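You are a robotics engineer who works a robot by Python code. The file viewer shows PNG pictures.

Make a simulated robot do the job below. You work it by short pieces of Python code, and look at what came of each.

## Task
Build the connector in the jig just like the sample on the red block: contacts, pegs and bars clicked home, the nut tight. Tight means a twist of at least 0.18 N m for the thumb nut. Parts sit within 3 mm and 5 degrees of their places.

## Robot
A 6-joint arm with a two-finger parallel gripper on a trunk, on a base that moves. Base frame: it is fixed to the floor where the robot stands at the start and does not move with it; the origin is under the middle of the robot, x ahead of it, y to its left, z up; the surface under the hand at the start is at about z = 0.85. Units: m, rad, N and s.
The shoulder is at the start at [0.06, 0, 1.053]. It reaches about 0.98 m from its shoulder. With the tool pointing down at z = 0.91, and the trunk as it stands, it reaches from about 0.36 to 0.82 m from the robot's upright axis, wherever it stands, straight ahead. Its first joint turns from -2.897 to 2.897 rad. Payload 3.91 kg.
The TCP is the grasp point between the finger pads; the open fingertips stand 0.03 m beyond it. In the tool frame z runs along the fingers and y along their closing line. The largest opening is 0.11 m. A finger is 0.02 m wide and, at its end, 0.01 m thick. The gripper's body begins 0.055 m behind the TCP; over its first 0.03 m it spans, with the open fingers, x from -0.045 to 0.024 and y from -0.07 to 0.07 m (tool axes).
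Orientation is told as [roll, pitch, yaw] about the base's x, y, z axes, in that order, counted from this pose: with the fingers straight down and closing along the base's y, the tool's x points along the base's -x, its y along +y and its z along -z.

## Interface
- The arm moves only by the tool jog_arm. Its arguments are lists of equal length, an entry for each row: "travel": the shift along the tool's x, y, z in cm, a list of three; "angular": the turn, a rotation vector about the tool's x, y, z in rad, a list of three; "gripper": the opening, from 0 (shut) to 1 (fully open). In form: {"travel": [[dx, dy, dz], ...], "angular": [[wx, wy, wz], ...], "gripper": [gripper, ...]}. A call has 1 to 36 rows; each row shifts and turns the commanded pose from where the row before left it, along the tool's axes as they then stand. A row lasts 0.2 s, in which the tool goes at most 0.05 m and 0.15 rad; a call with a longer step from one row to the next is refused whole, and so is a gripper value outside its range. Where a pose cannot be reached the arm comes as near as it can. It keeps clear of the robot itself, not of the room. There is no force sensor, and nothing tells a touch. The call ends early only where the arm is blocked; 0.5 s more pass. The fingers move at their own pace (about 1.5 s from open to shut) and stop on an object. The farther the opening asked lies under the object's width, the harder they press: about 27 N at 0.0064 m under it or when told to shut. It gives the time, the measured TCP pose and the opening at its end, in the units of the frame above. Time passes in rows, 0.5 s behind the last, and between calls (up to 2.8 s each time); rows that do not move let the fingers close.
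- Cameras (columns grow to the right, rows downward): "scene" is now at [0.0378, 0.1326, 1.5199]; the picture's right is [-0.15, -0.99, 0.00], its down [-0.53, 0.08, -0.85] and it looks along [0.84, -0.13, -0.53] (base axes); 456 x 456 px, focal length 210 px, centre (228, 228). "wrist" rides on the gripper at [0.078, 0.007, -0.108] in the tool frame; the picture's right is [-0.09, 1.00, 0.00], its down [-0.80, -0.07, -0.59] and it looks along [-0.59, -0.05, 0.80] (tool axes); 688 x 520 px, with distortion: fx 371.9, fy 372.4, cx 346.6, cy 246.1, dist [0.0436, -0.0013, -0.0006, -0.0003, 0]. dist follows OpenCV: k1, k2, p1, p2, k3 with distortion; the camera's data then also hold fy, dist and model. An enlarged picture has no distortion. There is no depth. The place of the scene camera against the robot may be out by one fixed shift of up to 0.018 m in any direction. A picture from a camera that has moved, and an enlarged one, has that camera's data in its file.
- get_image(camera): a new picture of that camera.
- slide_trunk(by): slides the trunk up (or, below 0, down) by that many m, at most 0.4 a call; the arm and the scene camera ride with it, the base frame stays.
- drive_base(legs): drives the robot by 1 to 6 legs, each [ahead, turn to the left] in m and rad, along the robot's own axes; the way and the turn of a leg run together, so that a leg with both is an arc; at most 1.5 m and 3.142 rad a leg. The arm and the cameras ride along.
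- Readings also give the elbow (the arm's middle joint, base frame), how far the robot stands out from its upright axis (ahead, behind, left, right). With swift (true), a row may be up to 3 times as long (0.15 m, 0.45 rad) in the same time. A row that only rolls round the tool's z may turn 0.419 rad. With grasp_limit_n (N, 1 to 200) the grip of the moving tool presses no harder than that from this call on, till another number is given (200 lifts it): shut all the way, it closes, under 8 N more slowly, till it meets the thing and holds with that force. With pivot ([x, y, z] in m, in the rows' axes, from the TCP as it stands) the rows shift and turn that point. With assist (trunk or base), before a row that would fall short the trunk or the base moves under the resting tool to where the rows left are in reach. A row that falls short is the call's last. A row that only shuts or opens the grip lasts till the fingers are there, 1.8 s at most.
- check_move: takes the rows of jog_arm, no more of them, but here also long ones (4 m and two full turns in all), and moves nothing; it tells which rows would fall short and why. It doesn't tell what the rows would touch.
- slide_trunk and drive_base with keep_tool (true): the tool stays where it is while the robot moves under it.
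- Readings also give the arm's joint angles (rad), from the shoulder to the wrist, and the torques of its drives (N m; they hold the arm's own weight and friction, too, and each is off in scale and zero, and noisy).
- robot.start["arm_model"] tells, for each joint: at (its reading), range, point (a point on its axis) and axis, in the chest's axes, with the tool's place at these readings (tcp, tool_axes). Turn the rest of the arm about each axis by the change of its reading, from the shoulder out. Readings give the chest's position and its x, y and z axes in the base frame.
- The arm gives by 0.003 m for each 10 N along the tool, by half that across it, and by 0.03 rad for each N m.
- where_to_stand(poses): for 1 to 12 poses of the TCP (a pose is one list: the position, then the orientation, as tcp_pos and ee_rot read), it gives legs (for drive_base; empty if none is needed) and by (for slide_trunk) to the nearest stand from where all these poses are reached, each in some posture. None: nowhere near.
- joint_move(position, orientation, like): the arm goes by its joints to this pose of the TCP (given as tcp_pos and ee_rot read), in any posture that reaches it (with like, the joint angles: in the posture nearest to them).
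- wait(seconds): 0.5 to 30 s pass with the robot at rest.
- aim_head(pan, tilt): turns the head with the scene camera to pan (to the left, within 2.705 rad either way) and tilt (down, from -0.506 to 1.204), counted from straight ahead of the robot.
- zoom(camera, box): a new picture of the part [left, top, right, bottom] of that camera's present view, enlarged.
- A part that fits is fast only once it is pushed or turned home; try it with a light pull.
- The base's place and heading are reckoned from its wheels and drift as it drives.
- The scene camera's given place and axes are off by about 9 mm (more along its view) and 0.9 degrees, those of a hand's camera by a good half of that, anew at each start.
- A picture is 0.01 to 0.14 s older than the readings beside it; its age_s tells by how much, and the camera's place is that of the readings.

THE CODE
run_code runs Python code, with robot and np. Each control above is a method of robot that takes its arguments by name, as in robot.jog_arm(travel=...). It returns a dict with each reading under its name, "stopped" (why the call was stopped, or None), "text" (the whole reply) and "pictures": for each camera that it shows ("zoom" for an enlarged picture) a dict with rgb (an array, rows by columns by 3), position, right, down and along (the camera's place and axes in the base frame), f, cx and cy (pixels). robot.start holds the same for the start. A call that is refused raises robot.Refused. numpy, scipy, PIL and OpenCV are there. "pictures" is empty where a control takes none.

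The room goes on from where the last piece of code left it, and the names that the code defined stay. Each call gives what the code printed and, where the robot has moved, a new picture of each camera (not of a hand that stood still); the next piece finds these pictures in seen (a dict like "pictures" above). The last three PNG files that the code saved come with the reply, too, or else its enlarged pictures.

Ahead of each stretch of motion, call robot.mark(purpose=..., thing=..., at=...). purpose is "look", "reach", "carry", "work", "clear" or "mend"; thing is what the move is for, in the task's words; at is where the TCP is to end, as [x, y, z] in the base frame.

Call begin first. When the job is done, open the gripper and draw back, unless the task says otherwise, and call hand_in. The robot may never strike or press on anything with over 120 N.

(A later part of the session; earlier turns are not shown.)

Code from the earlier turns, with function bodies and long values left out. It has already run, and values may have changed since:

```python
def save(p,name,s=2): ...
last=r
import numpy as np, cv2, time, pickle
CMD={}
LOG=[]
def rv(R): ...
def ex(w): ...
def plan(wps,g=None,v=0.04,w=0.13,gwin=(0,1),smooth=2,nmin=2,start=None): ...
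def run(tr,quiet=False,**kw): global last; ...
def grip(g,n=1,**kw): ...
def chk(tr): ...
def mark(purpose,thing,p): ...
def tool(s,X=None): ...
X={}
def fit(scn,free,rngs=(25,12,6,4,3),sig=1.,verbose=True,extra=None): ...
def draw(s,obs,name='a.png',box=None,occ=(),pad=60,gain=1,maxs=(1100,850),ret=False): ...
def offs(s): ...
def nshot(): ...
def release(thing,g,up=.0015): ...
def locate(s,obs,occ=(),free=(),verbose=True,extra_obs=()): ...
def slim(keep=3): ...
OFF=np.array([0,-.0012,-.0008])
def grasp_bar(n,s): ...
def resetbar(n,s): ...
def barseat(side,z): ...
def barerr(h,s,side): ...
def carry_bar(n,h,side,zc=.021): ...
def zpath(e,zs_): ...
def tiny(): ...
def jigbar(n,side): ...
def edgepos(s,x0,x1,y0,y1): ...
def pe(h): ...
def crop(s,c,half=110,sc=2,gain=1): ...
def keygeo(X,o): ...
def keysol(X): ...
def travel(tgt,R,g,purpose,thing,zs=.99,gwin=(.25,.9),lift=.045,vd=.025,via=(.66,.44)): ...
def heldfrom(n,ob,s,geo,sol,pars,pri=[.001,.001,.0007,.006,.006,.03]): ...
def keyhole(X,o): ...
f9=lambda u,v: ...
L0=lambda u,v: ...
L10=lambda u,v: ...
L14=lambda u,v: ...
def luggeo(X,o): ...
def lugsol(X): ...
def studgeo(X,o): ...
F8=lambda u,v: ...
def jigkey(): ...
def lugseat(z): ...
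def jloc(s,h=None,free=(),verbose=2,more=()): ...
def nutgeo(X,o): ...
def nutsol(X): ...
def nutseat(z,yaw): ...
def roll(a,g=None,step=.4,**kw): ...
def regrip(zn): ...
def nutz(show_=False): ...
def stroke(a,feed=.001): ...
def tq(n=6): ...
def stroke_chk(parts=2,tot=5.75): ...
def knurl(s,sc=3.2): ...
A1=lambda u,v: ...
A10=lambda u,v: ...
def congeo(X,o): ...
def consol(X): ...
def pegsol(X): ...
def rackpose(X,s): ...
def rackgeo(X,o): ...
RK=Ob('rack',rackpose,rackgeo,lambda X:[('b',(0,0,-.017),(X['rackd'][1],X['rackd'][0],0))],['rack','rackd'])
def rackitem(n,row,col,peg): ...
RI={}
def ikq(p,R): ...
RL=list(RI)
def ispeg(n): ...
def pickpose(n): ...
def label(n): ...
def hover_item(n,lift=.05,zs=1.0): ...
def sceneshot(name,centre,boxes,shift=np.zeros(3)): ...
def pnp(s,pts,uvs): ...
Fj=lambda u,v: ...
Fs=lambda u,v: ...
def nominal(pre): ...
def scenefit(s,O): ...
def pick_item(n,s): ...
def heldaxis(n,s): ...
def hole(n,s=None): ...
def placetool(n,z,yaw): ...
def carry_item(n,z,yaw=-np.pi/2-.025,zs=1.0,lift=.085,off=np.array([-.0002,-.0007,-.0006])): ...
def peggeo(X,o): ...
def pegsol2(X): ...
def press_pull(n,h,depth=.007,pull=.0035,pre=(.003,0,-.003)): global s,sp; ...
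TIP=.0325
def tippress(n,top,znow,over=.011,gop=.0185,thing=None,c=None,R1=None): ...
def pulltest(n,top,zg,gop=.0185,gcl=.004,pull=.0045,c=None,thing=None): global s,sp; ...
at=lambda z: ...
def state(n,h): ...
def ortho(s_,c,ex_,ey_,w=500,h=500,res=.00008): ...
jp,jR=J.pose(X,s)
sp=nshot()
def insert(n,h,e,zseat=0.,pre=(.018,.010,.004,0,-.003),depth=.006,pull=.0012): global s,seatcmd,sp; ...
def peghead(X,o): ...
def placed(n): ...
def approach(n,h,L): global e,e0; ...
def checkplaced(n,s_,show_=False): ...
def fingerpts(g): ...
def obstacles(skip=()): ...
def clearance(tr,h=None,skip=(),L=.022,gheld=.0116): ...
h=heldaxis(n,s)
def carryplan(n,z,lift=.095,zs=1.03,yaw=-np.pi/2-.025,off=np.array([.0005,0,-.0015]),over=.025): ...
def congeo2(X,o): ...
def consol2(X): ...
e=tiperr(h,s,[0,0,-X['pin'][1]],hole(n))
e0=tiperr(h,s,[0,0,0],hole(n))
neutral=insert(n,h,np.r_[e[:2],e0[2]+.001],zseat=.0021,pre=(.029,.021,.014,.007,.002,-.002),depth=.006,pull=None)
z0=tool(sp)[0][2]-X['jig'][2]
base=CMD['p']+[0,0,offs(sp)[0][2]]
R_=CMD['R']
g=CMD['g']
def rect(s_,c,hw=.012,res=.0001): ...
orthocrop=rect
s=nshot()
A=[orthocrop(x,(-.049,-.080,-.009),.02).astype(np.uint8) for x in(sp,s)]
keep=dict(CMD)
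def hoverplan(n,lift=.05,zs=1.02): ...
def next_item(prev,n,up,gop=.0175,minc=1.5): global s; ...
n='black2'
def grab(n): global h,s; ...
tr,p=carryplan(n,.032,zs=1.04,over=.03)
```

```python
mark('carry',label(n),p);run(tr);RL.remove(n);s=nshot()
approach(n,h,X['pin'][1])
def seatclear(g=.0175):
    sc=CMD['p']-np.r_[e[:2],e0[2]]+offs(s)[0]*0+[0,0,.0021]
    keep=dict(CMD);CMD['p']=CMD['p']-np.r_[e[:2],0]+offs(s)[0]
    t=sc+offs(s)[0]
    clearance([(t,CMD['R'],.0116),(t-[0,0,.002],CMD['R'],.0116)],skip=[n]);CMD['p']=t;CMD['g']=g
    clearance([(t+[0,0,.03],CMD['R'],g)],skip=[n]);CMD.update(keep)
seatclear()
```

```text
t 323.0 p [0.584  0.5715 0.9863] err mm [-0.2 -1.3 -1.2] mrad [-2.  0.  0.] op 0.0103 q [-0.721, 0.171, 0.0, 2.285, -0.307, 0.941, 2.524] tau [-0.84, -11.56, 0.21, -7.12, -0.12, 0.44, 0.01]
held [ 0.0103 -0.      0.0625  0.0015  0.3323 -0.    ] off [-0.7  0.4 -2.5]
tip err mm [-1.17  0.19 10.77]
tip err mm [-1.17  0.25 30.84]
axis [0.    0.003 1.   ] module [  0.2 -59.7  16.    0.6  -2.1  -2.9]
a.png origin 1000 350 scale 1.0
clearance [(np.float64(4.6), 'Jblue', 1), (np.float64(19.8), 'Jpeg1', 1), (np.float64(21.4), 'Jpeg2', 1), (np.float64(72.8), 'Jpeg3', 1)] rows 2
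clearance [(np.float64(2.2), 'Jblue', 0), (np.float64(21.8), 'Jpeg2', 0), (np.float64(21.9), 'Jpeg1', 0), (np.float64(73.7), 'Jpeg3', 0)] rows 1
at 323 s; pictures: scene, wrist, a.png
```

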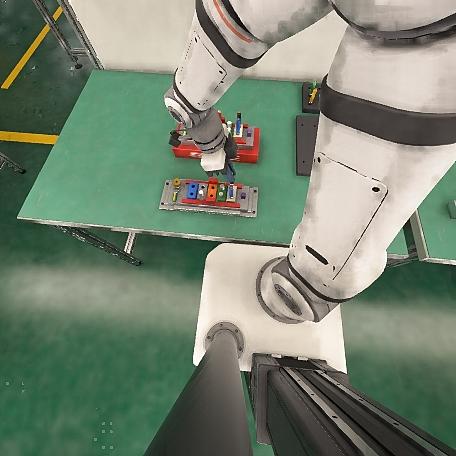

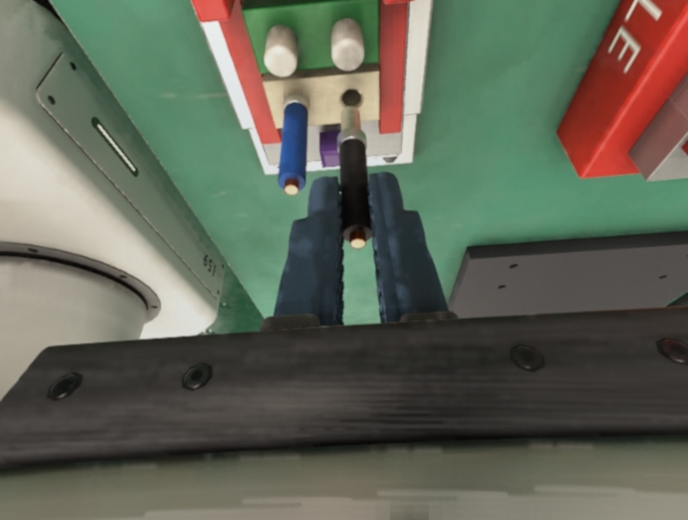

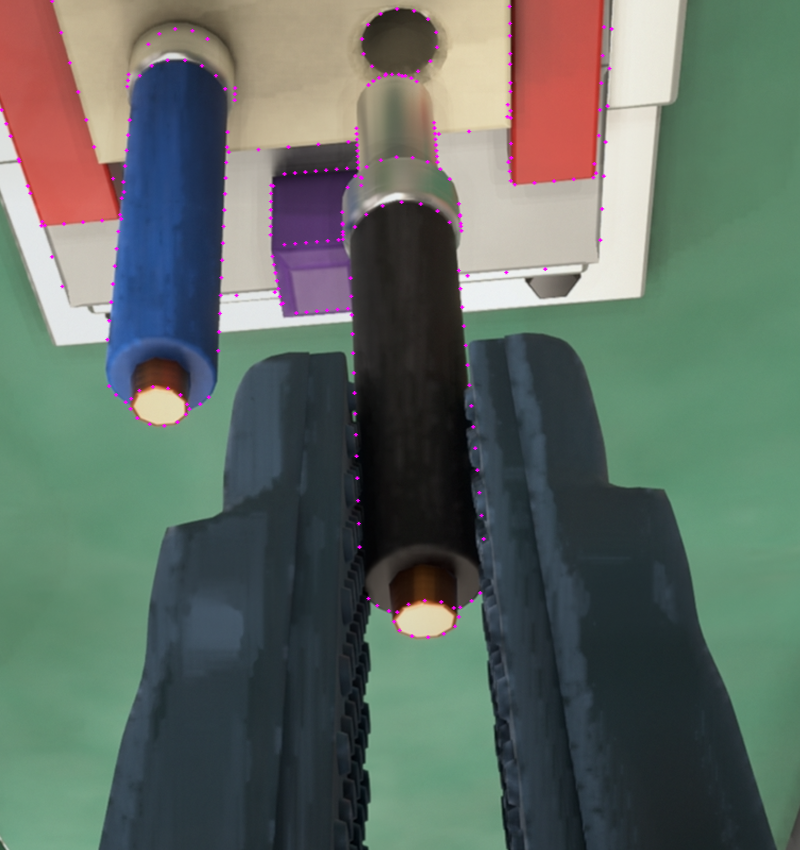

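```python
def insert2(n,pull=.002,depth=.0058):
    global s,sp,free_,neutral
    free_=offs(s)[0][2];R_=CMD['R'];g=CMD['g']
    sc=CMD['p']-np.r_[e[:2],e0[2]]+[0,0,.0019];mark('work',label(n),sc)
    run([(sc+[0,0,z],R_,g) for z in(.0225,.016,.009,.003,-.002,-depth,-depth)])
    sp=nshot();checkplaced(n,sp);dz=offs(sp)[0][2];print('press N',round((dz-free_)/.0003,1),'defl',(offs(sp)[0]*1e3).round(1))
    z0=tool(sp)[0][2];neutral=CMD['p']+[0,0,dz-free_]
    mark('work',label(n),neutral+[0,0,pull])
    run([(neutral+[0,0,z],R_,g) for z in(-.001,pull,pull)])
    s=nshot();checkplaced(n,s);print('pull N',round((free_-offs(s)[0][2])/.0003,1),'tool rise',round((tool(s)[0][2]-z0)*1e3,2),'defl',(offs(s)[0]*1e3).round(1))
    c=hole(n);save(np.hstack([crop(sp,c,170,1.6,1.2)[0],crop(s,c,170,1.6,1.2)[0]]),'a.png',1);slim()
insert2(n)
```

```text
t 324.5 p [0.5845 0.572  0.9551] err mm [-0.9 -0.6  2.3] mrad [-12.   0.   0.] op 0.0103 q [-0.723, 0.243, 0.0, 2.3, -0.333, 0.866, 2.564] tau [-2.13, -8.39, 0.18, -5.7, 0.62, -1.54, -0.02]
black2 placed [-0.2 -0.1  1.7 -1.   4.4] module [  0.3 -59.8  16.   -2.8  -0.3  -1. ] tool over hole [ 0.4 11.2 64. ]
press N 18.4 defl [-0.4  0.6  3. ]
t 325.2 p [0.5847 0.5707 0.9562] err mm [-0.7 -1.9 -4.1] mrad [-5.  3.  0.] op 0.0103 q [-0.719, 0.236, 0.0, 2.302, -0.328, 0.866, 2.555] tau [-0.55, -13.34, 0.2, -9.31, -0.4, -0.1, 0.09]
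black2 placed [-0.2 -0.2  2.1  1.   2.4] module [  0.3 -59.9  16.1   0.1   2.2   1.4] tool over hole [ 0.8 10.9 64.6]
pull N 4.8 tool rise 0.56 defl [-0.2  0.3 -4. ]
at 325 s; pictures: scene, wrist, a.png
```

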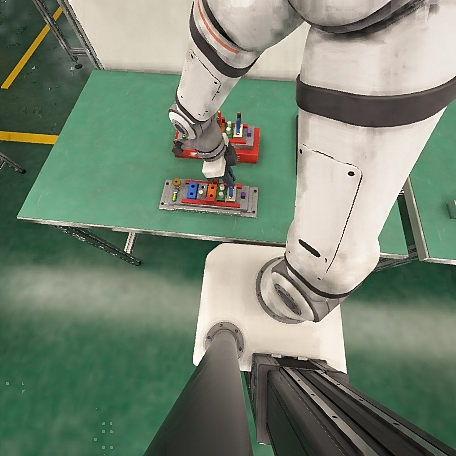

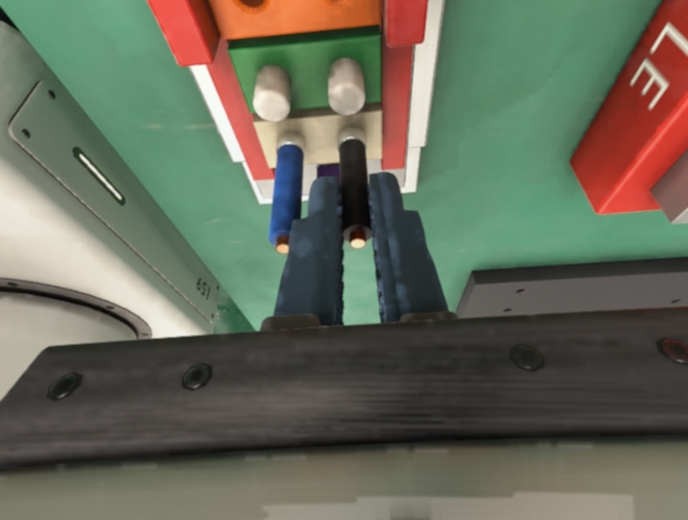

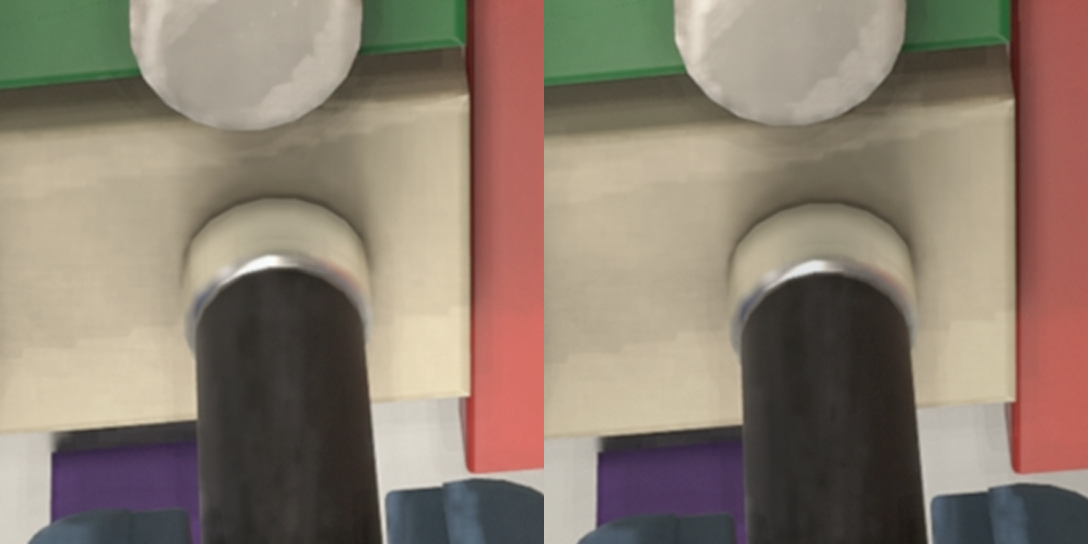

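```python
next_item('black2','brown',-.002,gop=.0165,minc=.5);n='brown'
```

```text
clearance [(np.float64(1.8), 'Jblack2', 0), (np.float64(3.4), 'Jblue', 0), (np.float64(18.5), 'brown', 19), (np.float64(19.0), 'green', 19)] rows 20
t 330.5 p [1.0405 0.2559 0.978 ] err mm [1.4 0.5 0.2] mrad [-1.  4.  1.] op 0.0231 q [0.18, 1.012, 0.0, 0.799, -0.024, 1.232, 0.222] tau [-0.56, -26.77, 0.1, -9.38, -0.16, -0.14, 0.12]
r [ 70.2 104.9   0.9  -3.9] d [ 0.5 -0.2 -0.7  0.6 -0.4  0.3]
a.png origin 700 100 scale 0.571
at 330 s; pictures: scene, wrist, a.png
```

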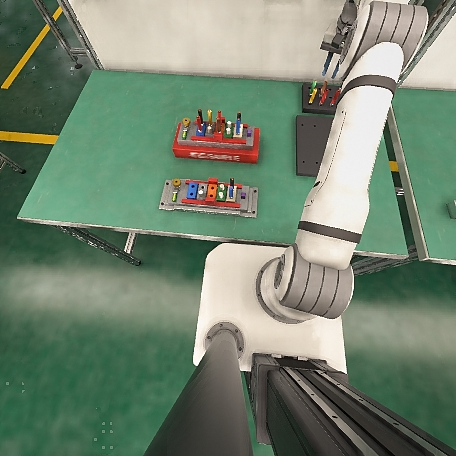

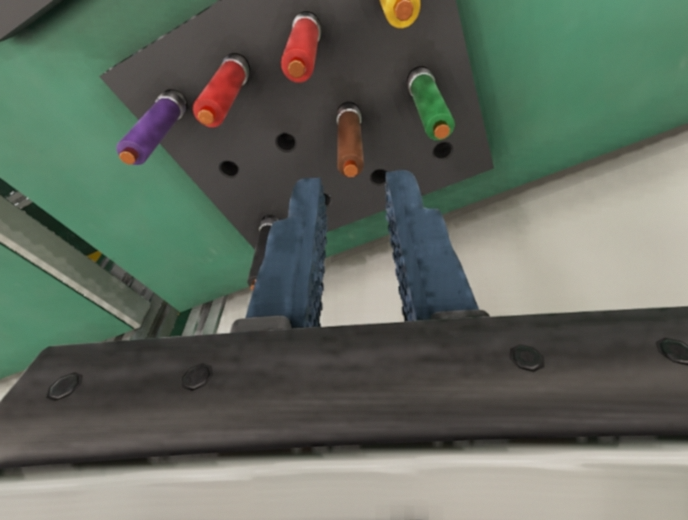

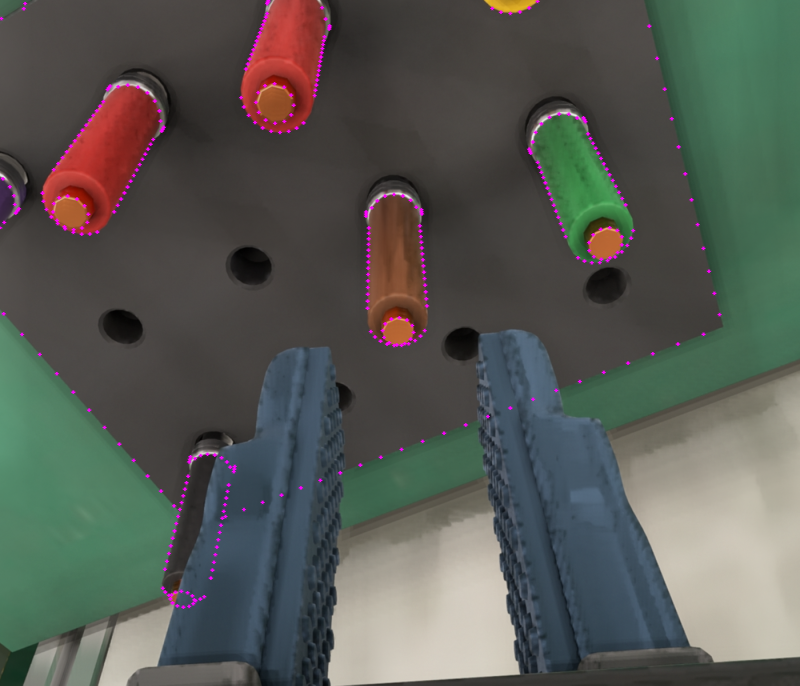

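```python
grab(n)
tr,p=carryplan(n,.032,zs=1.058,over=.05)
clearance(tr,h,skip=[n],L=.021);chk(tr);print(p)
```

```text
t 331.8 p [1.0383 0.2538 0.936 ] err mm [ 0.5 -0.8 -1.7] mrad [-1.  5.  1.] op 0.0218 q [0.182, 1.038, 0.0, 0.859, -0.024, 1.147, 0.223] tau [-0.56, -26.67, 0.11, -9.25, -0.04, -0.1, 0.05]
t 332.6 p [1.0387 0.2537 0.9356] err mm [ 0.8 -0.9 -2.1] mrad [-1.  5.  1.] op 0.0101 q [0.182, 1.04, 0.0, 0.857, -0.026, 1.147, 0.223] tau [-0.68, -26.75, 0.21, -9.56, -0.09, -0.08, -0.02]
held [ 0.0029 -0.0004  0.0635 -0.0213  0.0958 -0.3618] off [ 1.2  0.2 -1.2]
a.png origin 1000 450 scale 0.875
[ 0.0029 -0.0001  0.0635  0.      0.0975  0.    ] 0.0101
clearance [(np.float64(11.3), 'green', 0), (np.float64(18.4), 'Jpeg2', 23), (np.float64(19.0), 'Jpeg3', 23), (np.float64(19.1), 'Jblack2', 19)] rows 24
every row is in reach
[0.55823802 0.6255515  0.98891839]
at 333 s; pictures: scene, wrist, a.png
```

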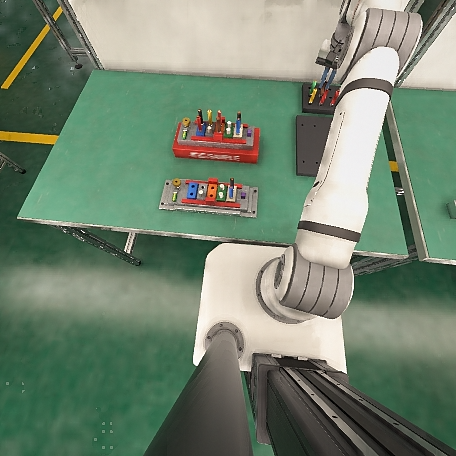

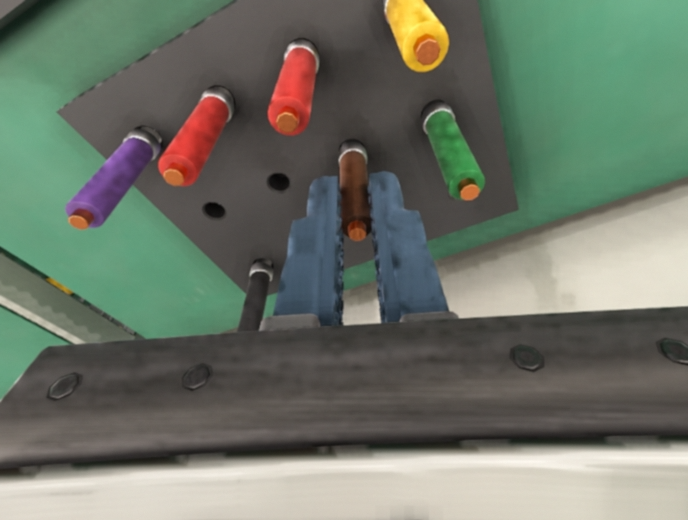

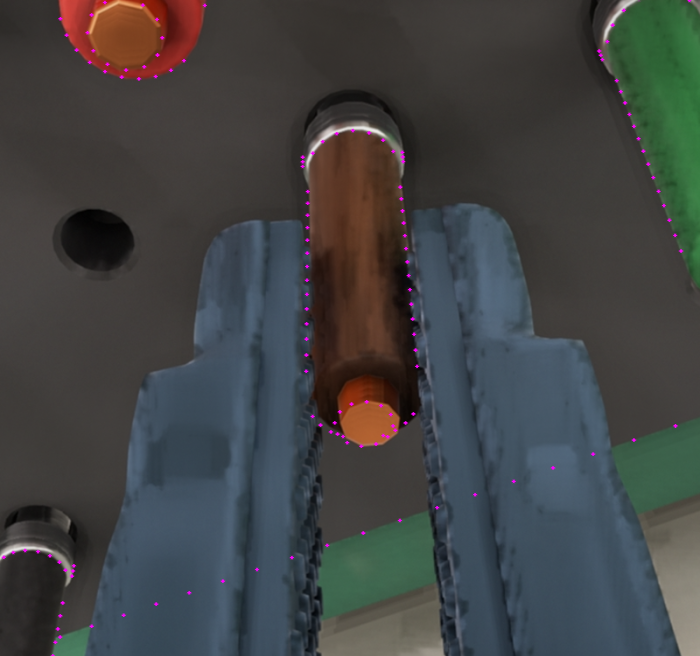

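```python
mark('carry',label(n),p);run(tr);RL.remove(n);s=nshot()
approach(n,h,X['pin'][1]);seatclear()
```

```text
t 337.8 p [0.5587 0.6253 0.9872] err mm [ 0.5 -0.2 -1.7] mrad [-0.  1.  1.] op 0.0101 q [-0.778, 0.113, 0.0, 2.311, -0.094, 0.791, 2.436] tau [-0.46, -10.27, 0.17, -7.38, -0.07, 0.05, 0.02]
held [ 0.0028 -0.0002  0.0641  0.      0.0995 -0.    ] off [ 0.9 -0.  -0.8]
tip err mm [ 0.06 -0.44 12.01]
tip err mm [ 0.11 -0.44 32.08]
axis [ 0.003 -0.     1.   ] module [-0.1 -0.1 16.1 -1.4 -0.3  1.3]
a.png origin 1000 350 scale 1.0
clearance [(np.float64(20.9), 'Jpeg3', 1), (np.float64(22.9), 'Jpeg2', 1), (np.float64(24.1), 'Jpeg1', 1), (np.float64(45.0), 'Jblack2', 1)] rows 2
clearance [(np.float64(23.0), 'Jpeg3', 0), (np.float64(24.8), 'Jpeg1', 0), (np.float64(25.1), 'Jpeg2', 0), (np.float64(45.0), 'Jblack2', 0)] rows 1
at 338 s; pictures: scene, wrist, a.png
```

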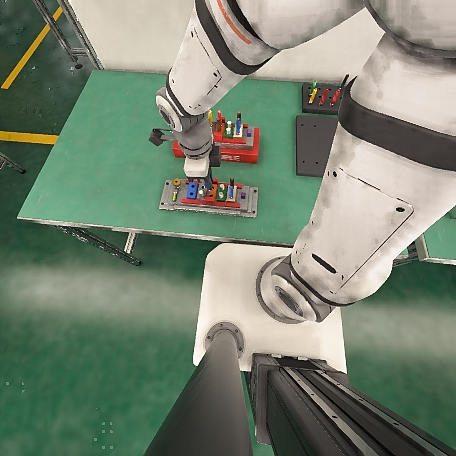

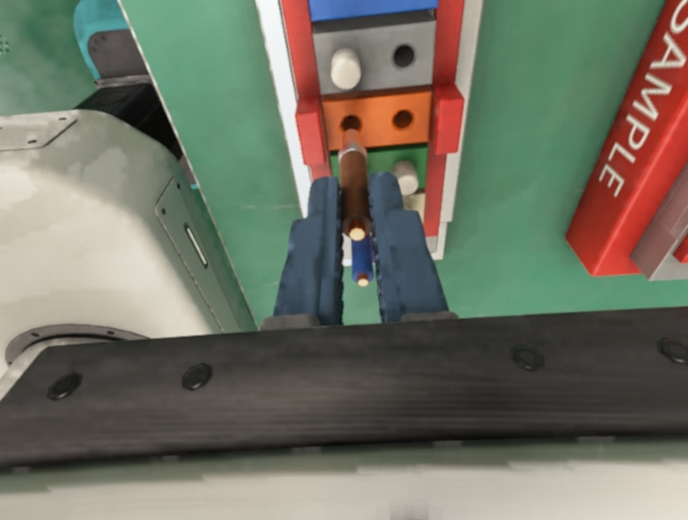

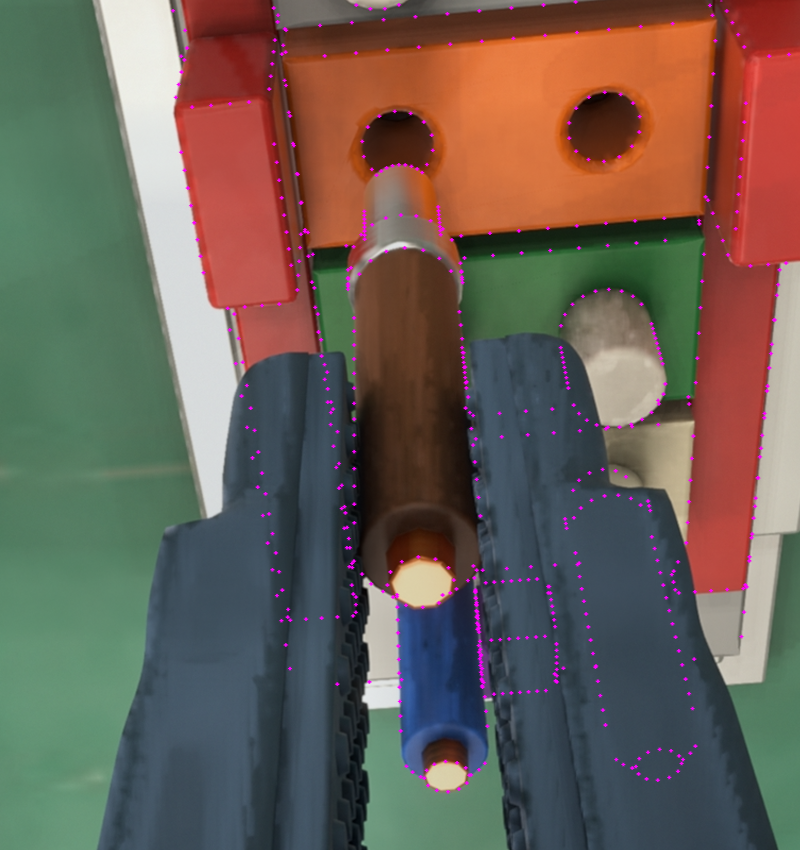

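```python
insert2(n,pull=.0042)
print({k:(X[k][2:5]*1e3).round(1) for k in('j_bar1','j_bar2')})
A=[orthocrop(x,(-.049,-.080,-.009),.02).astype(np.uint8) for x in(sp,s)]
save(np.hstack(A),'b.png',1)
```

```text
t 339.3 p [0.5594 0.625  0.9557] err mm [ 1.3 -1.   2.8] mrad [-1. -1. -1.] op 0.0101 q [-0.782, 0.183, 0.0, 2.339, -0.106, 0.695, 2.456] tau [-0.55, -6.22, 0.29, -4.04, 0.16, -0.57, -0.04]
brown placed [-0.3 -0.1  0.9 -4.8 -3. ] module [ 0.1  0.3 16.  -0.8  0.3  6. ] tool over hole [ 0.1  3.5 65.1]
press N 16.1 defl [0.8 0.3 4. ]
t 340.0 p [0.5597 0.6247 0.9566] err mm [ 1.5 -1.3 -5.4] mrad [2. 4. 3.] op 0.0101 q [-0.78, 0.176, 0.0, 2.34, -0.103, 0.7, 2.45] tau [0.43, -14.02, 0.2, -8.9, -0.05, 0.35, 0.01]
brown placed [-0.2 -0.   1.9  0.1  1.9] module [ 0.   0.1 16.2 -2.4 -2.2 -1.3] tool over hole [ 0.3  3.5 65.7]
pull N 11.9 tool rise 0.64 defl [ 0.8  0.2 -4.4]
{'j_bar1': array([ 1.1,  1.1, 10.3]), 'j_bar2': array([ 1.2, -0.4, -4.1])}
at 340 s; pictures: scene, wrist, a.png, b.png
```

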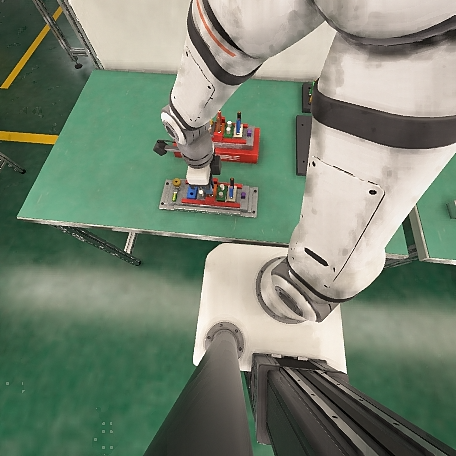

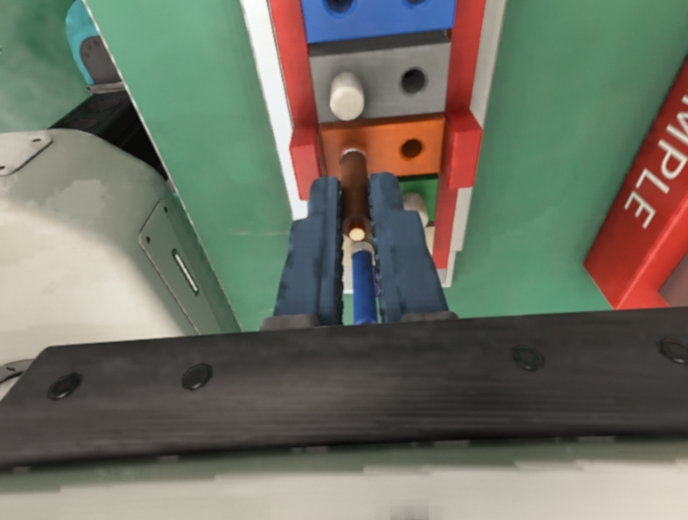

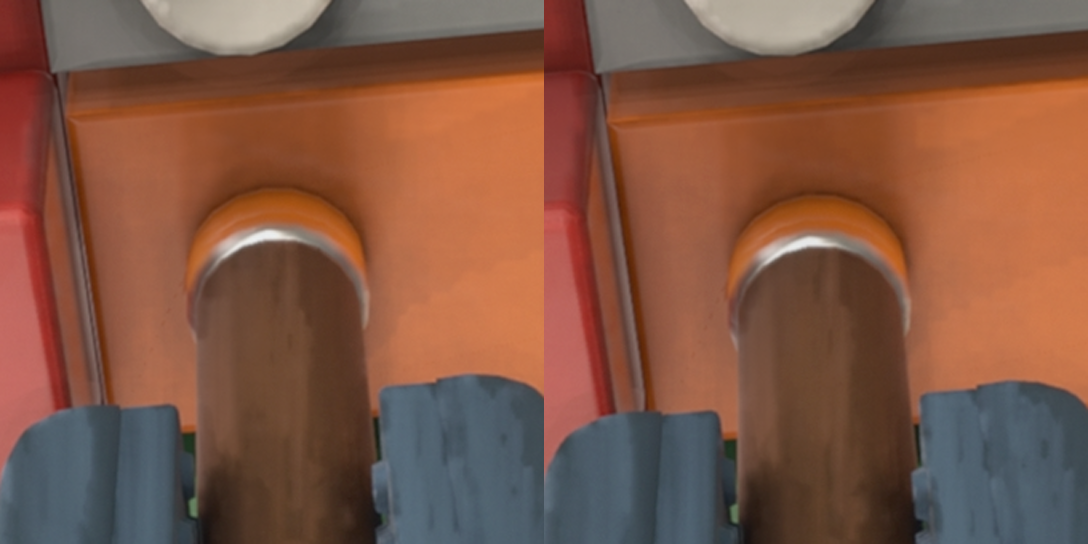

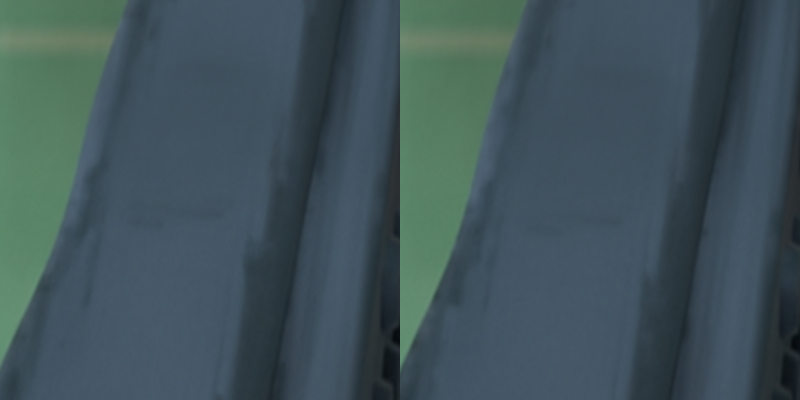

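```python
am=robot.start['arm_model'];print(type(am),am.keys() if isinstance(am,dict) else len(am));print(am if not isinstance(am,dict) else {k:v for k,v in am.items()})
print(last['text'][:1200])
tiny()
```

```text
<class 'dict'> dict_keys(['at', 'range', 'point', 'axis', 'slides', 'tcp', 'tool_axes'])
{'at': [0.79988, 0.11606, 0.0, 1.85738, 0.0, 1.16815, -0.80006], 'range': [[-2.86234, 2.86234], [-1.46608, 2.05949], [0.0, 0.0], [0.03491, 2.56563], [-2.86234, 2.86234], [-2.00713, 2.00713], [-3.00197, 3.00197]], 'point': [[0.06, 0.0, -0.1598], [0.0599, 0.0, 0.0002], [0.0696, -0.01, 0.1194], [0.1184, -0.0601, 0.3931], [0.2046, -0.1489, 0.3815], [0.3659, -0.315, 0.2829], [0.3659, -0.315, 0.2129]], 'axis': [[0.0001, 0.0, -1.0], [0.7173, 0.6967, 0.0], [0.0, 0.0, 0.0], [0.7173, 0.6967, 0.0], [0.641, -0.66, -0.3918], [0.7173, 0.6968, 0.0], [0.0, -0.0001, -1.0]], 'slides': [False, False, False, False, False, False, False], 'tcp': [0.3659, -0.315, 0.0779], 'tool_axes': [[-1.0, -0.0001, 0.0], [-0.0001, 1.0, -0.0001], [0.0, -0.0001, -1.0]]}
time: 340.0
tcp_pos: [0.6909, 0.4756, 0.9566]
ee_rot: [-0.004, -0.096, -1.83]
opening: 0.0101
joint angles: [-0.78, 0.176, 0.0, 2.34, -0.103, 0.7, 2.45]
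joint torques: [0.43, -14.02, 0.2, -8.9, -0.05, 0.35, 0.01]
elbow: [0.4825, 0.3678, 1.4388]
joints allow a turn about the tool's z of: [0.524, -5.411]
trunk travel left (down, up): [-0.478, 0.132]
robot x, y, heading: [0.33, 0.3302, -0.242]
stands out: [0.372, 0.26, 0.345, 0.263]
chest position: [0.3346, 0.3294, 1.0524]
chest axes: [[0.9706, -0.2406, -0.0004], [0.2406, 0.9706, -0.0003], [0.0004, 0.0002, 1.0]]
head pan, tilt: [0.098, 1.197]
at 340 s; pictures: t.png
```

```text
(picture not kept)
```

```python
def fk(q):
    P=[np.array(x,float) for x in am['point']];A=[np.array(x,float) for x in am['axis']];T=np.array(am['tcp'],float)
    for j in range(7):
        if np.linalg.norm(A[j])<.5: continue
        Rr=ex(A[j]/np.linalg.norm(A[j])*(q[j]-am['at'][j]))
        for k in range(j+1,7):P[k]=P[j]+Rr@(P[k]-P[j]);A[k]=Rr@A[k]
        T=P[j]+Rr@(T-P[j])
    return P,A,T
rowsL=[]
for L in LOG:
    P,A,T=fk(L['q']);zz=np.array([0,0,1.])
    lev=lambda j,x:A[j]@np.cross(x-P[j],zz)
    q=jR.T@(L['cp']-jp)
    rowsL.append(dict(t=L['t'],q=q,f2=[lev(1,P[3]),lev(1,P[4]),lev(1,P[5]),lev(1,T),1],f4=[lev(3,P[4]),lev(3,P[5]),lev(3,T),1],l2=lev(1,T),l4=lev(3,T),tau=L['tau'],dz=(L['p']-L['cp'])[2],op=L['op']))
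freeL=[r for r in rowsL if r['q'][2]>.066 and not(abs(r['q'][0])<.02 and abs(r['q'][1])<.08 and r['q'][2]<.095 and r['t']>300)]
c2=np.linalg.lstsq(np.array([r['f2'] for r in freeL]),np.array([r['tau'][1] for r in freeL]),rcond=None)[0]
c4=np.linalg.lstsq(np.array([r['f4'] for r in freeL]),np.array([r['tau'][3] for r in freeL]),rcond=None)[0]
print(len(freeL),c2.round(1),c4.round(1),np.std([r['tau'][1]-c2@r['f2'] for r in freeL]),np.std([r['tau'][3]-c4@r['f4'] for r in freeL]))
for r in rowsL:
    if np.hypot(*r['q'][:2])<.1 and r['t']>95:
        F2=(r['tau'][1]-c2@r['f2'])/r['l2'];F4=(r['tau'][3]-c4@r['f4'])/r['l4']
        print(round(r['t'],1),(r['q']*1e3).round(0),'op',round(r['op']*1e3,1),'dz',round(r['dz']*1e3,1),'F2',round(F2,1),'F4',round(F4,1),'mean',round((F2+F4)/2,1))
tiny()
```

```text
27 [-5.  46.1  5.5  5.3  2. ] [48.2 15.7  0.1  2.2] 0.3897500767527667 0.2545929087976314
96.3 [33.  2. 70.] op 11.3 dz -2.3 F2 -0.5 F4 -0.7 mean -0.6
97.7 [34.  3. 54.] op 11.3 dz -1.3 F2 -0.6 F4 1.9 mean 0.6
98.8 [34.  3. 42.] op 11.5 dz 6.7 F2 -15.8 F4 -13.6 mean -14.7
99.7 [34.  3. 53.] op 11.2 dz -3.9 F2 9.0 F4 8.3 mean 8.7
100.4 [34.  3. 50.] op 21.0 dz -0.6 F2 0.2 F4 -0.7 mean -0.3
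111.7 [-34.   3.  71.] op 11.1 dz -0.8 F2 -1.0 F4 -0.7 mean -0.9
113.1 [-35.   5.  53.] op 11.1 dz -0.2 F2 -4.3 F4 1.7 mean -1.3
114.3 [-35.   5.  41.] op 11.4 dz 7.3 F2 -19.2 F4 -22.0 mean -20.6
115.1 [-35.   5.  53.] op 11.3 dz -0.1 F2 0.3 F4 2.0 mean 1.1
115.8 [-35.   5.  63.] op 11.3 dz -1.1 F2 -1.5 F4 3.9 mean 1.2
117.7 [-34.   4.  41.] op 11.3 dz 6.8 F2 -17.3 F4 -13.2 mean -15.3
118.8 [-34.   4.  52.] op 11.3 dz -1.3 F2 1.8 F4 5.5 mean 3.6
120.5 [-34.   4.  53.] op 11.2 dz -0.9 F2 1.1 F4 -0.0 mean 0.5
122.8 [-34.   3.  44.] op 11.2 dz 7.0 F2 -17.7 F4 -18.4 mean -18.0
123.7 [-34.   3.  56.] op 11.2 dz -3.6 F2 8.3 F4 7.4 mean 7.8
124.8 [-34.   3.  53.] op 21.0 dz -0.8 F2 1.3 F4 0.1 mean 0.7
136.0 [ -0. -93.  55.] op 12.3 dz -0.9 F2 -0.9 F4 1.7 mean 0.4
137.5 [ -1. -94.  39.] op 12.4 dz 2.1 F2 -7.8 F4 -7.1 mean -7.4
138.3 [ -1. -94.  37.] op 12.4 dz 1.2 F2 -6.0 F4 -3.8 mean -4.9
139.3 [ -1. -94.  29.] op 12.5 dz 6.6 F2 -20.2 F4 -20.6 mean -20.4
140.2 [ -1. -94.  40.] op 12.0 dz -3.4 F2 4.4 F4 5.4 mean 4.9
140.9 [ -1. -94.  37.] op 22.8 dz -1.1 F2 0.8 F4 3.9 mean 2.4
231.2 [ 14. -20.  81.] op 11.5 dz -0.7 F2 1.4 F4 -2.1 mean -0.3
232.5 [ 14. -20.  61.] op 11.5 dz -0.6 F2 -0.2 F4 0.8 mean 0.3
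233.6 [ 14. -20.  48.] op 11.5 dz 4.0 F2 -13.2 F4 -10.0 mean -11.6
234.6 [ 14. -20.  58.] op 11.5 dz -3.2 F2 6.8 F4 6.2 mean 6.5
236.1 [ 14. -20.  62.] op 11.5 dz -1.2 F2 -1.8 F4 -0.8 mean -1.3
237.2 [ 14. -20.  44.] op 11.5 dz 5.8 F2 -18.6 F4 -13.8 mean -16.2
238.2 [ 14. -20.  58.] op 11.5 dz -2.3 F2 2.9 F4 4.6 mean 3.8
238.5 [ 14. -20.  56.] op 11.5 dz -0.8 F2 -0.9 F4 4.3 mean 1.7
241.7 [ 14. -29.  54.] op 0.2 dz 10.6 F2 -29.8 F4 -27.3 mean -28.5
244.2 [ 14. -29.  53.] op 11.6 dz -1.1 F2 -0.1 F4 4.9 mean 2.4
245.0 [ 14. -29.  58.] op 11.6 dz -3.2 F2 7.0 F4 9.4 mean 8.2
246.0 [ 14. -29.  78.] op 11.6 dz -1.7 F2 -0.2 F4 1.3 mean 0.5
247.9 [ 13. -29.  53.] op 11.6 dz 1.4 F2 -6.2 F4 -5.0 mean -5.6
250.5 [ 13. -29.  54.] op 0.0 dz 9.4 F2 -27.4 F4 -30.0 mean -28.7
252.7 [ 13. -29.  54.] op 11.5 dz -1.1 F2 1.3 F4 -4.0 mean -1.3
253.4 [ 13. -29.  57.] op 11.5 dz -3.2 F2 6.2 F4 8.1 mean 7.2
254.1 [ 13. -29.  60.] op 11.5 dz -0.4 F2 3.5 F4 8.6 mean 6.1
256.5 [ 13. -30.  48.] op 11.5 dz 4.3 F2 -12.2 F4 -13.1 mean -12.7
257.0 [ 13. -30.  54.] op 11.5 dz -1.1 F2 -2.6 F4 -2.3 mean -2.4
257.3 [ 13. -30.  56.] op 11.5 dz -4.3 F2 3.2 F4 4.6 mean 3.9
257.6 [ 13. -30.  57.] op 11.5 dz -5.3 F2 6.8 F4 6.8 mean 6.8
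258.2 [ 13. -30.  58.] op 11.5 dz -2.4 F2 7.9 F4 11.3 mean 9.6
260.0 [ 13. -30.  48.] op 11.5 dz 3.4 F2 -12.5 F4 -13.4 mean -13.0
260.7 [ 13. -30.  55.] op 11.5 dz -2.3 F2 3.1 F4 4.7 mean 3.9
261.6 [ 13. -30.  54.] op 19.5 dz -1.1 F2 -0.5 F4 1.4 mean 0.5
274.0 [-14. -20.  80.] op 11.7 dz -3.0 F2 -1.7 F4 0.7 mean -0.5
275.5 [-14. -20.  48.] op 11.6 dz 2.5 F2 -12.2 F4 -11.5 mean -11.8
276.2 [-14. -20.  53.] op 11.6 dz -1.1 F2 -2.9 F4 -6.7 mean -4.8
277.1 [-14. -20.  52.] op 17.8 dz -2.5 F2 -1.2 F4 4.5 mean 1.7
289.8 [-13.  36.  81.] op 11.4 dz -2.3 F2 -1.0 F4 0.5 mean -0.3
291.2 [-14.  35.  48.] op 11.4 dz 4.1 F2 -11.6 F4 -10.5 mean -11.0
292.1 [-14.  35.  55.] op 11.4 dz -2.0 F2 1.2 F4 4.0 mean 2.6
293.0 [-14.  35.  54.] op 19.3 dz -0.7 F2 0.0 F4 0.9 mean 0.5
305.2 [-14. -57. 124.] op 10.4 dz -2.3 F2 -0.1 F4 1.9 mean 0.9
306.9 [-14. -57.  78.] op 10.4 dz 3.8 F2 -10.4 F4 -10.8 mean -10.6
308.0 [-14. -57.  87.] op 10.4 dz -4.0 F2 7.3 F4 8.7 mean 8.0
308.6 [-14. -57.  89.] op 10.4 dz -3.7 F2 7.4 F4 7.7 mean 7.6
309.5 [-14. -57.  79.] op 10.4 dz 3.0 F2 -9.0 F4 -8.2 mean -8.6
310.2 [-14. -57.  83.] op 19.2 dz -2.5 F2 -0.2 F4 -0.6 mean -0.4
323.0 [ 13. -49. 112.] op 10.3 dz -1.2 F2 2.0 F4 0.7 mean 1.4
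324.5 [ 14. -49.  77.] op 10.3 dz 2.3 F2 -10.4 F4 -3.0 mean -6.7
325.2 [ 14. -49.  85.] op 10.3 dz -4.1 F2 5.1 F4 15.3 mean 10.2
326.0 [ 14. -49.  83.] op 16.2 dz 0.1 F2 1.8 F4 -0.2 mean 0.8
337.8 [-14.   3. 113.] op 10.1 dz -1.7 F2 0.6 F4 0.7 mean 0.6
339.3 [-14.   3.  77.] op 10.1 dz 2.8 F2 -13.7 F4 -10.5 mean -12.1
340.0 [-14.   3.  86.] op 10.1 dz -5.4 F2 9.5 F4 10.3 mean 9.9
at 340 s; pictures: t.png
```

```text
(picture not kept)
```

```python
def Fz():
    L=LOG[-1];P,A,T=fk(L['q']);zz=np.array([0,0,1.]);lev=lambda j,x:A[j]@np.cross(x-P[j],zz)
    r2=L['tau'][1]-c2@[lev(1,P[3]),lev(1,P[4]),lev(1,P[5]),lev(1,T),1];r4=L['tau'][3]-c4@[lev(3,P[4]),lev(3,P[5]),lev(3,T),1]
    rad=np.cross(A[1],zz);Tc=T+(T-P[6])/np.linalg.norm(T-P[6])*.03
    M=np.array([[A[j]@np.cross(Tc-P[j],d) for d in(zz,rad)] for j in(1,3)])
    return np.linalg.solve(M,[r2,r4]).round(1)
print(Fz())
R_=CMD['R'];fo=np.array([.0008,.0002,-.0010]);m='peg3'
pg=hole(m)+[0,0,.0052]-R_[:,2]*TIP-fo
keep=dict(CMD);CMD['p']=neutral.copy();CMD['g']=.0185
tr=plan([(np.r_[pg[:2],neutral[2]-.004],None,.016),(pg,None,.012)],smooth=1);clearance(tr);CMD.update(keep)
release(label(n),.0185,up=neutral[2]-CMD['p'][2])
mark('reach','white peg',pg);run(tr);grip(.004)
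sp=nshot();checkplaced(m,sp);print('defl',(offs(sp)[0]*1e3).round(1),Fz())
save(crop(sp,hole(m),220,1.6,1.2)[0],'a.png',1)
```

```text
[9.4 0.5]
clearance [(np.float64(1.9), 'Jpeg3', 4), (np.float64(2.5), 'Jbrown', 1), (np.float64(24.6), 'Jpeg1', 0), (np.float64(24.9), 'Jpeg2', 0)] rows 5
t 342.1 p [0.5596 0.6546 0.929 ] err mm [ 1.2 -0.5 -1.4] mrad [-3.  3. -0.] op 0.0186 q [-0.834, 0.283, 0.0, 2.3, -0.105, 0.639, 2.508] tau [-0.82, -12.9, 0.35, -6.03, -0.07, 0.0, 0.07]
t 342.6 p [0.5593 0.6547 0.9287] err mm [ 1.  -0.4 -1.7] mrad [-1.  2. -0.] op 0.0117 q [-0.836, 0.283, 0.0, 2.302, -0.11, 0.634, 2.517] tau [-0.63, -12.75, 0.09, -6.39, -0.01, 0.21, -0.03]
peg3 placed [-0.1 -0.  -0.1  0.8  1.3] module [-0.4 29.9 16.1 -2.1 -0.5 -2.6] tool over hole [ 0.1  3.  36.6]
defl [ 0.8  0.3 -2. ] [0.6 0.6]
at 343 s; pictures: scene, wrist, a.png
```

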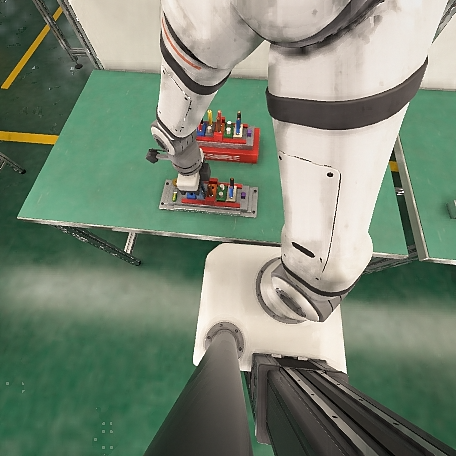

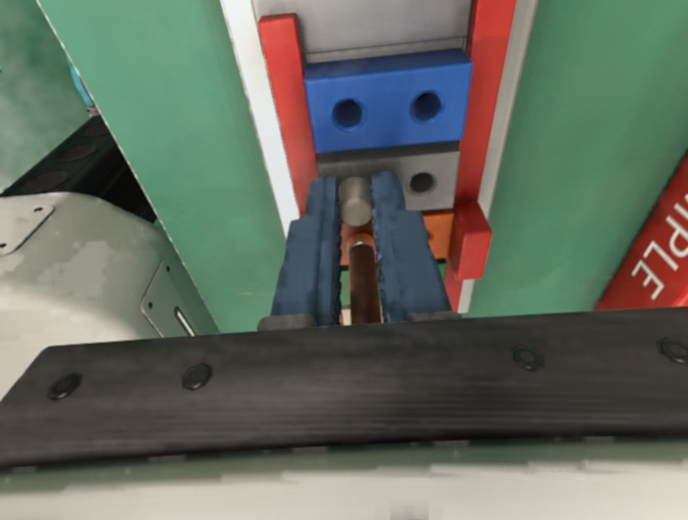

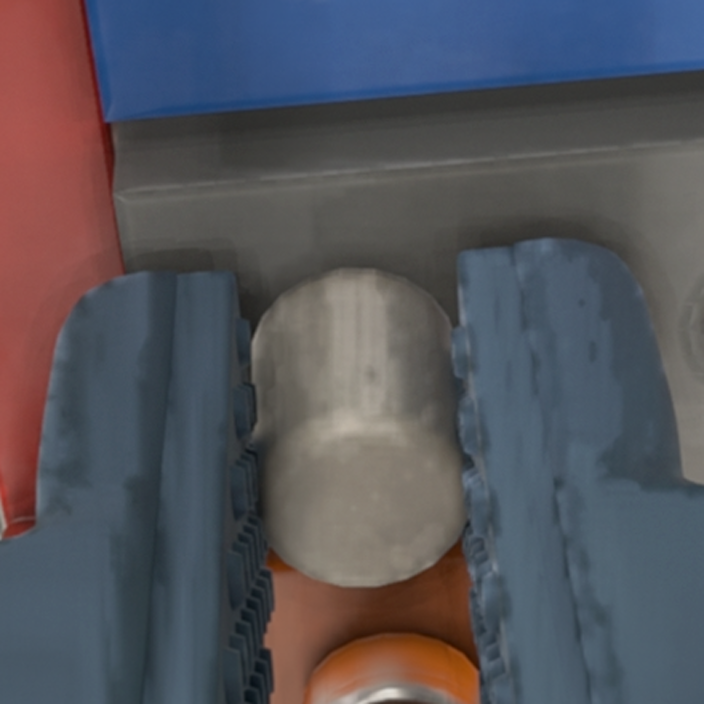

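```python
neutral=CMD['p'].copy();z0=tool(sp)[0][2];g=CMD['g'];ims=[crop(sp,hole(m),170,1.3,1.2)[0]]
for d in(.003,.0043):
    mark('work','white peg',neutral+[0,0,d]);run([(neutral+[0,0,d],R_,g)]*2)
    s=nshot();checkplaced(m,s);rise=tool(s)[0][2]-z0;print('rise',round(rise*1e3,2),'defl',(offs(s)[0]*1e3).round(1),'F',Fz());ims.append(crop(s,hole(m),170,1.3,1.2)[0])
    if rise>.0014:break
save(np.hstack(ims),'a.png',1);slim()
```

```text
t 343.1 p [0.5598 0.6543 0.9283] err mm [ 1.4 -0.9 -5.1] mrad [-3.  2. -0.] op 0.0117 q [-0.838, 0.281, 0.0, 2.3, -0.11, 0.641, 2.519] tau [-0.99, -15.2, 0.24, -8.56, -0.01, -0.04, 0.05]
peg3 placed [-0.1 -0.  -0.   1.4  1.7] module [-0.4 29.7 16.1 -1.9 -0.2 -0.8] tool over hole [ 0.2  3.1 36.8]
rise 0.31 defl [ 0.9  0.3 -4.7] F [6.8 2.2]
t 343.6 p [0.5593 0.6548 0.93  ] err mm [ 1.  -0.3 -4.7] mrad [-1.  1.  0.] op 0.0117 q [-0.836, 0.278, 0.0, 2.3, -0.106, 0.641, 2.515] tau [-0.29, -14.76, -0.03, -7.6, -0.01, 0.01, 0.02]
peg3 placed [ 0.1 -0.   1.7  2.  -1.9] module [-0.4 29.9 16.1 -2.   0.   0.1] tool over hole [ 0.1  3.1 38.4]
rise 1.89 defl [ 0.8  0.4 -4.4] F [6.4 0.5]
at 344 s; pictures: scene, wrist, a.png
```

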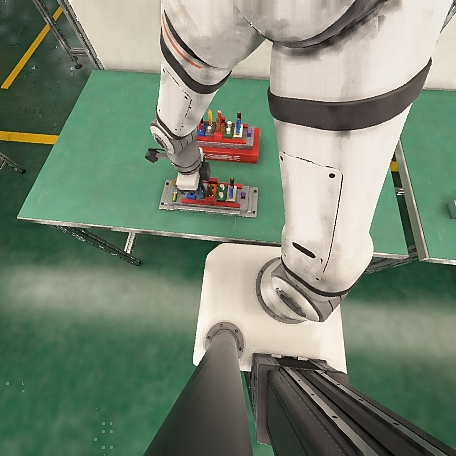

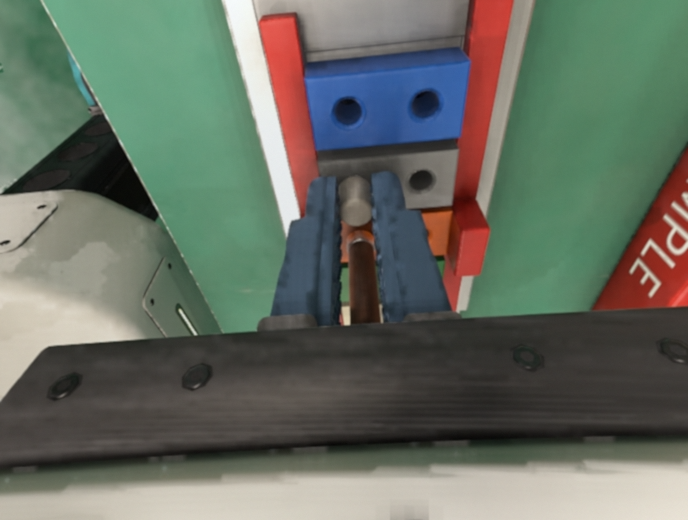

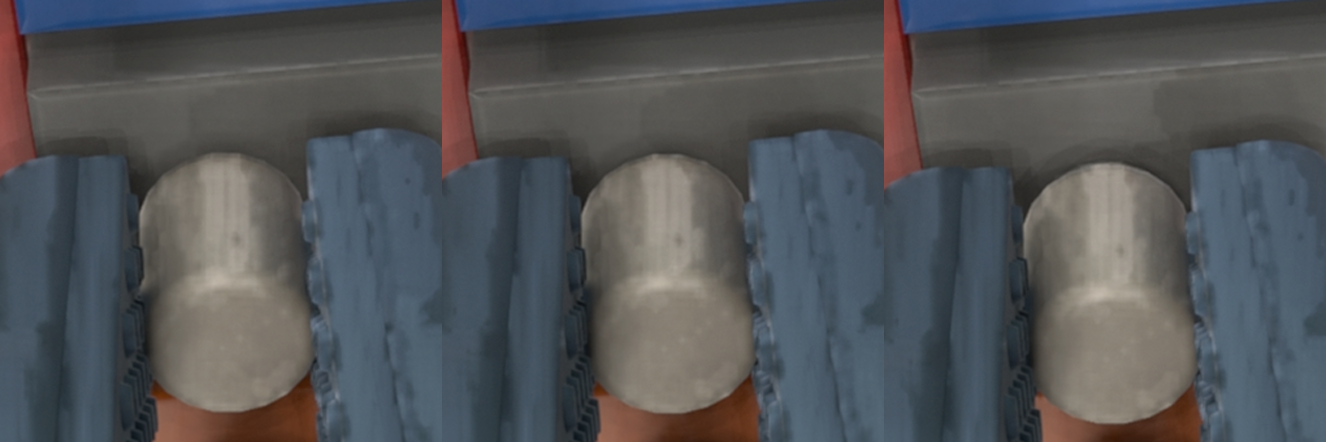

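```python
mark('mend','white peg',neutral)
run([(neutral+[0,0,z],R_,g) for z in (.012,.022,.024,.014,.006,.001,-.003,-.0062,-.0062)])
sp=nshot();checkplaced(m,sp);print('press',(tool(sp)[0][2]-z0)*1e3,(offs(sp)[0]*1e3).round(1),Fz())
neutral=CMD['p']+[0,0,offs(sp)[0][2]+.002]
mark('work','white peg',neutral+[0,0,.0013])
run([(neutral+[0,0,z],R_,g) for z in (-.002,.0013,.0013)])
s=nshot();checkplaced(m,s);print('pull',(tool(s)[0][2]-z0)*1e3,(offs(s)[0]*1e3).round(1),Fz())
save(np.hstack([crop(x,hole(m),170,1.3,1.2)[0] for x in(sp,s)]),'a.png',1);slim()
```

```text
t 345.5 p [0.5595 0.6558 0.9273] err mm [1.1 0.7 3.1] mrad [ 1. -0.  0.] op 0.0117 q [-0.836, 0.288, 0.0, 2.302, -0.108, 0.628, 2.517] tau [-0.47, -8.22, 0.21, -3.38, -0.05, -0.18, 0.05]
peg3 placed [ 0.  -0.4  0.6  3.9 -1.2] module [-0.4 30.3 15.9 -1.4  1.9  1.8] tool over hole [-0.   3.2 35.5]
press -1.1723118409250333 [0.6 0.9 3. ] [-11.9  -0. ]
t 346.4 p [0.5596 0.6547 0.9286] err mm [ 1.3 -0.4 -2. ] mrad [-1.  1.  0.] op 0.0117 q [-0.836, 0.283, 0.0, 2.304, -0.108, 0.632, 2.515] tau [-1.02, -12.95, 0.54, -6.36, -0.06, 0.19, 0.03]
peg3 placed [ 0.   0.  -0.4 -0.5 -0.4] module [-0.2 29.5 16.2  0.3  0.8  2.3] tool over hole [ 0.1  3.3 35.7]
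pull -0.7284027070688648 [ 0.9  0.2 -2.9] [1.3 0.3]
at 346 s; pictures: scene, wrist, a.png
```

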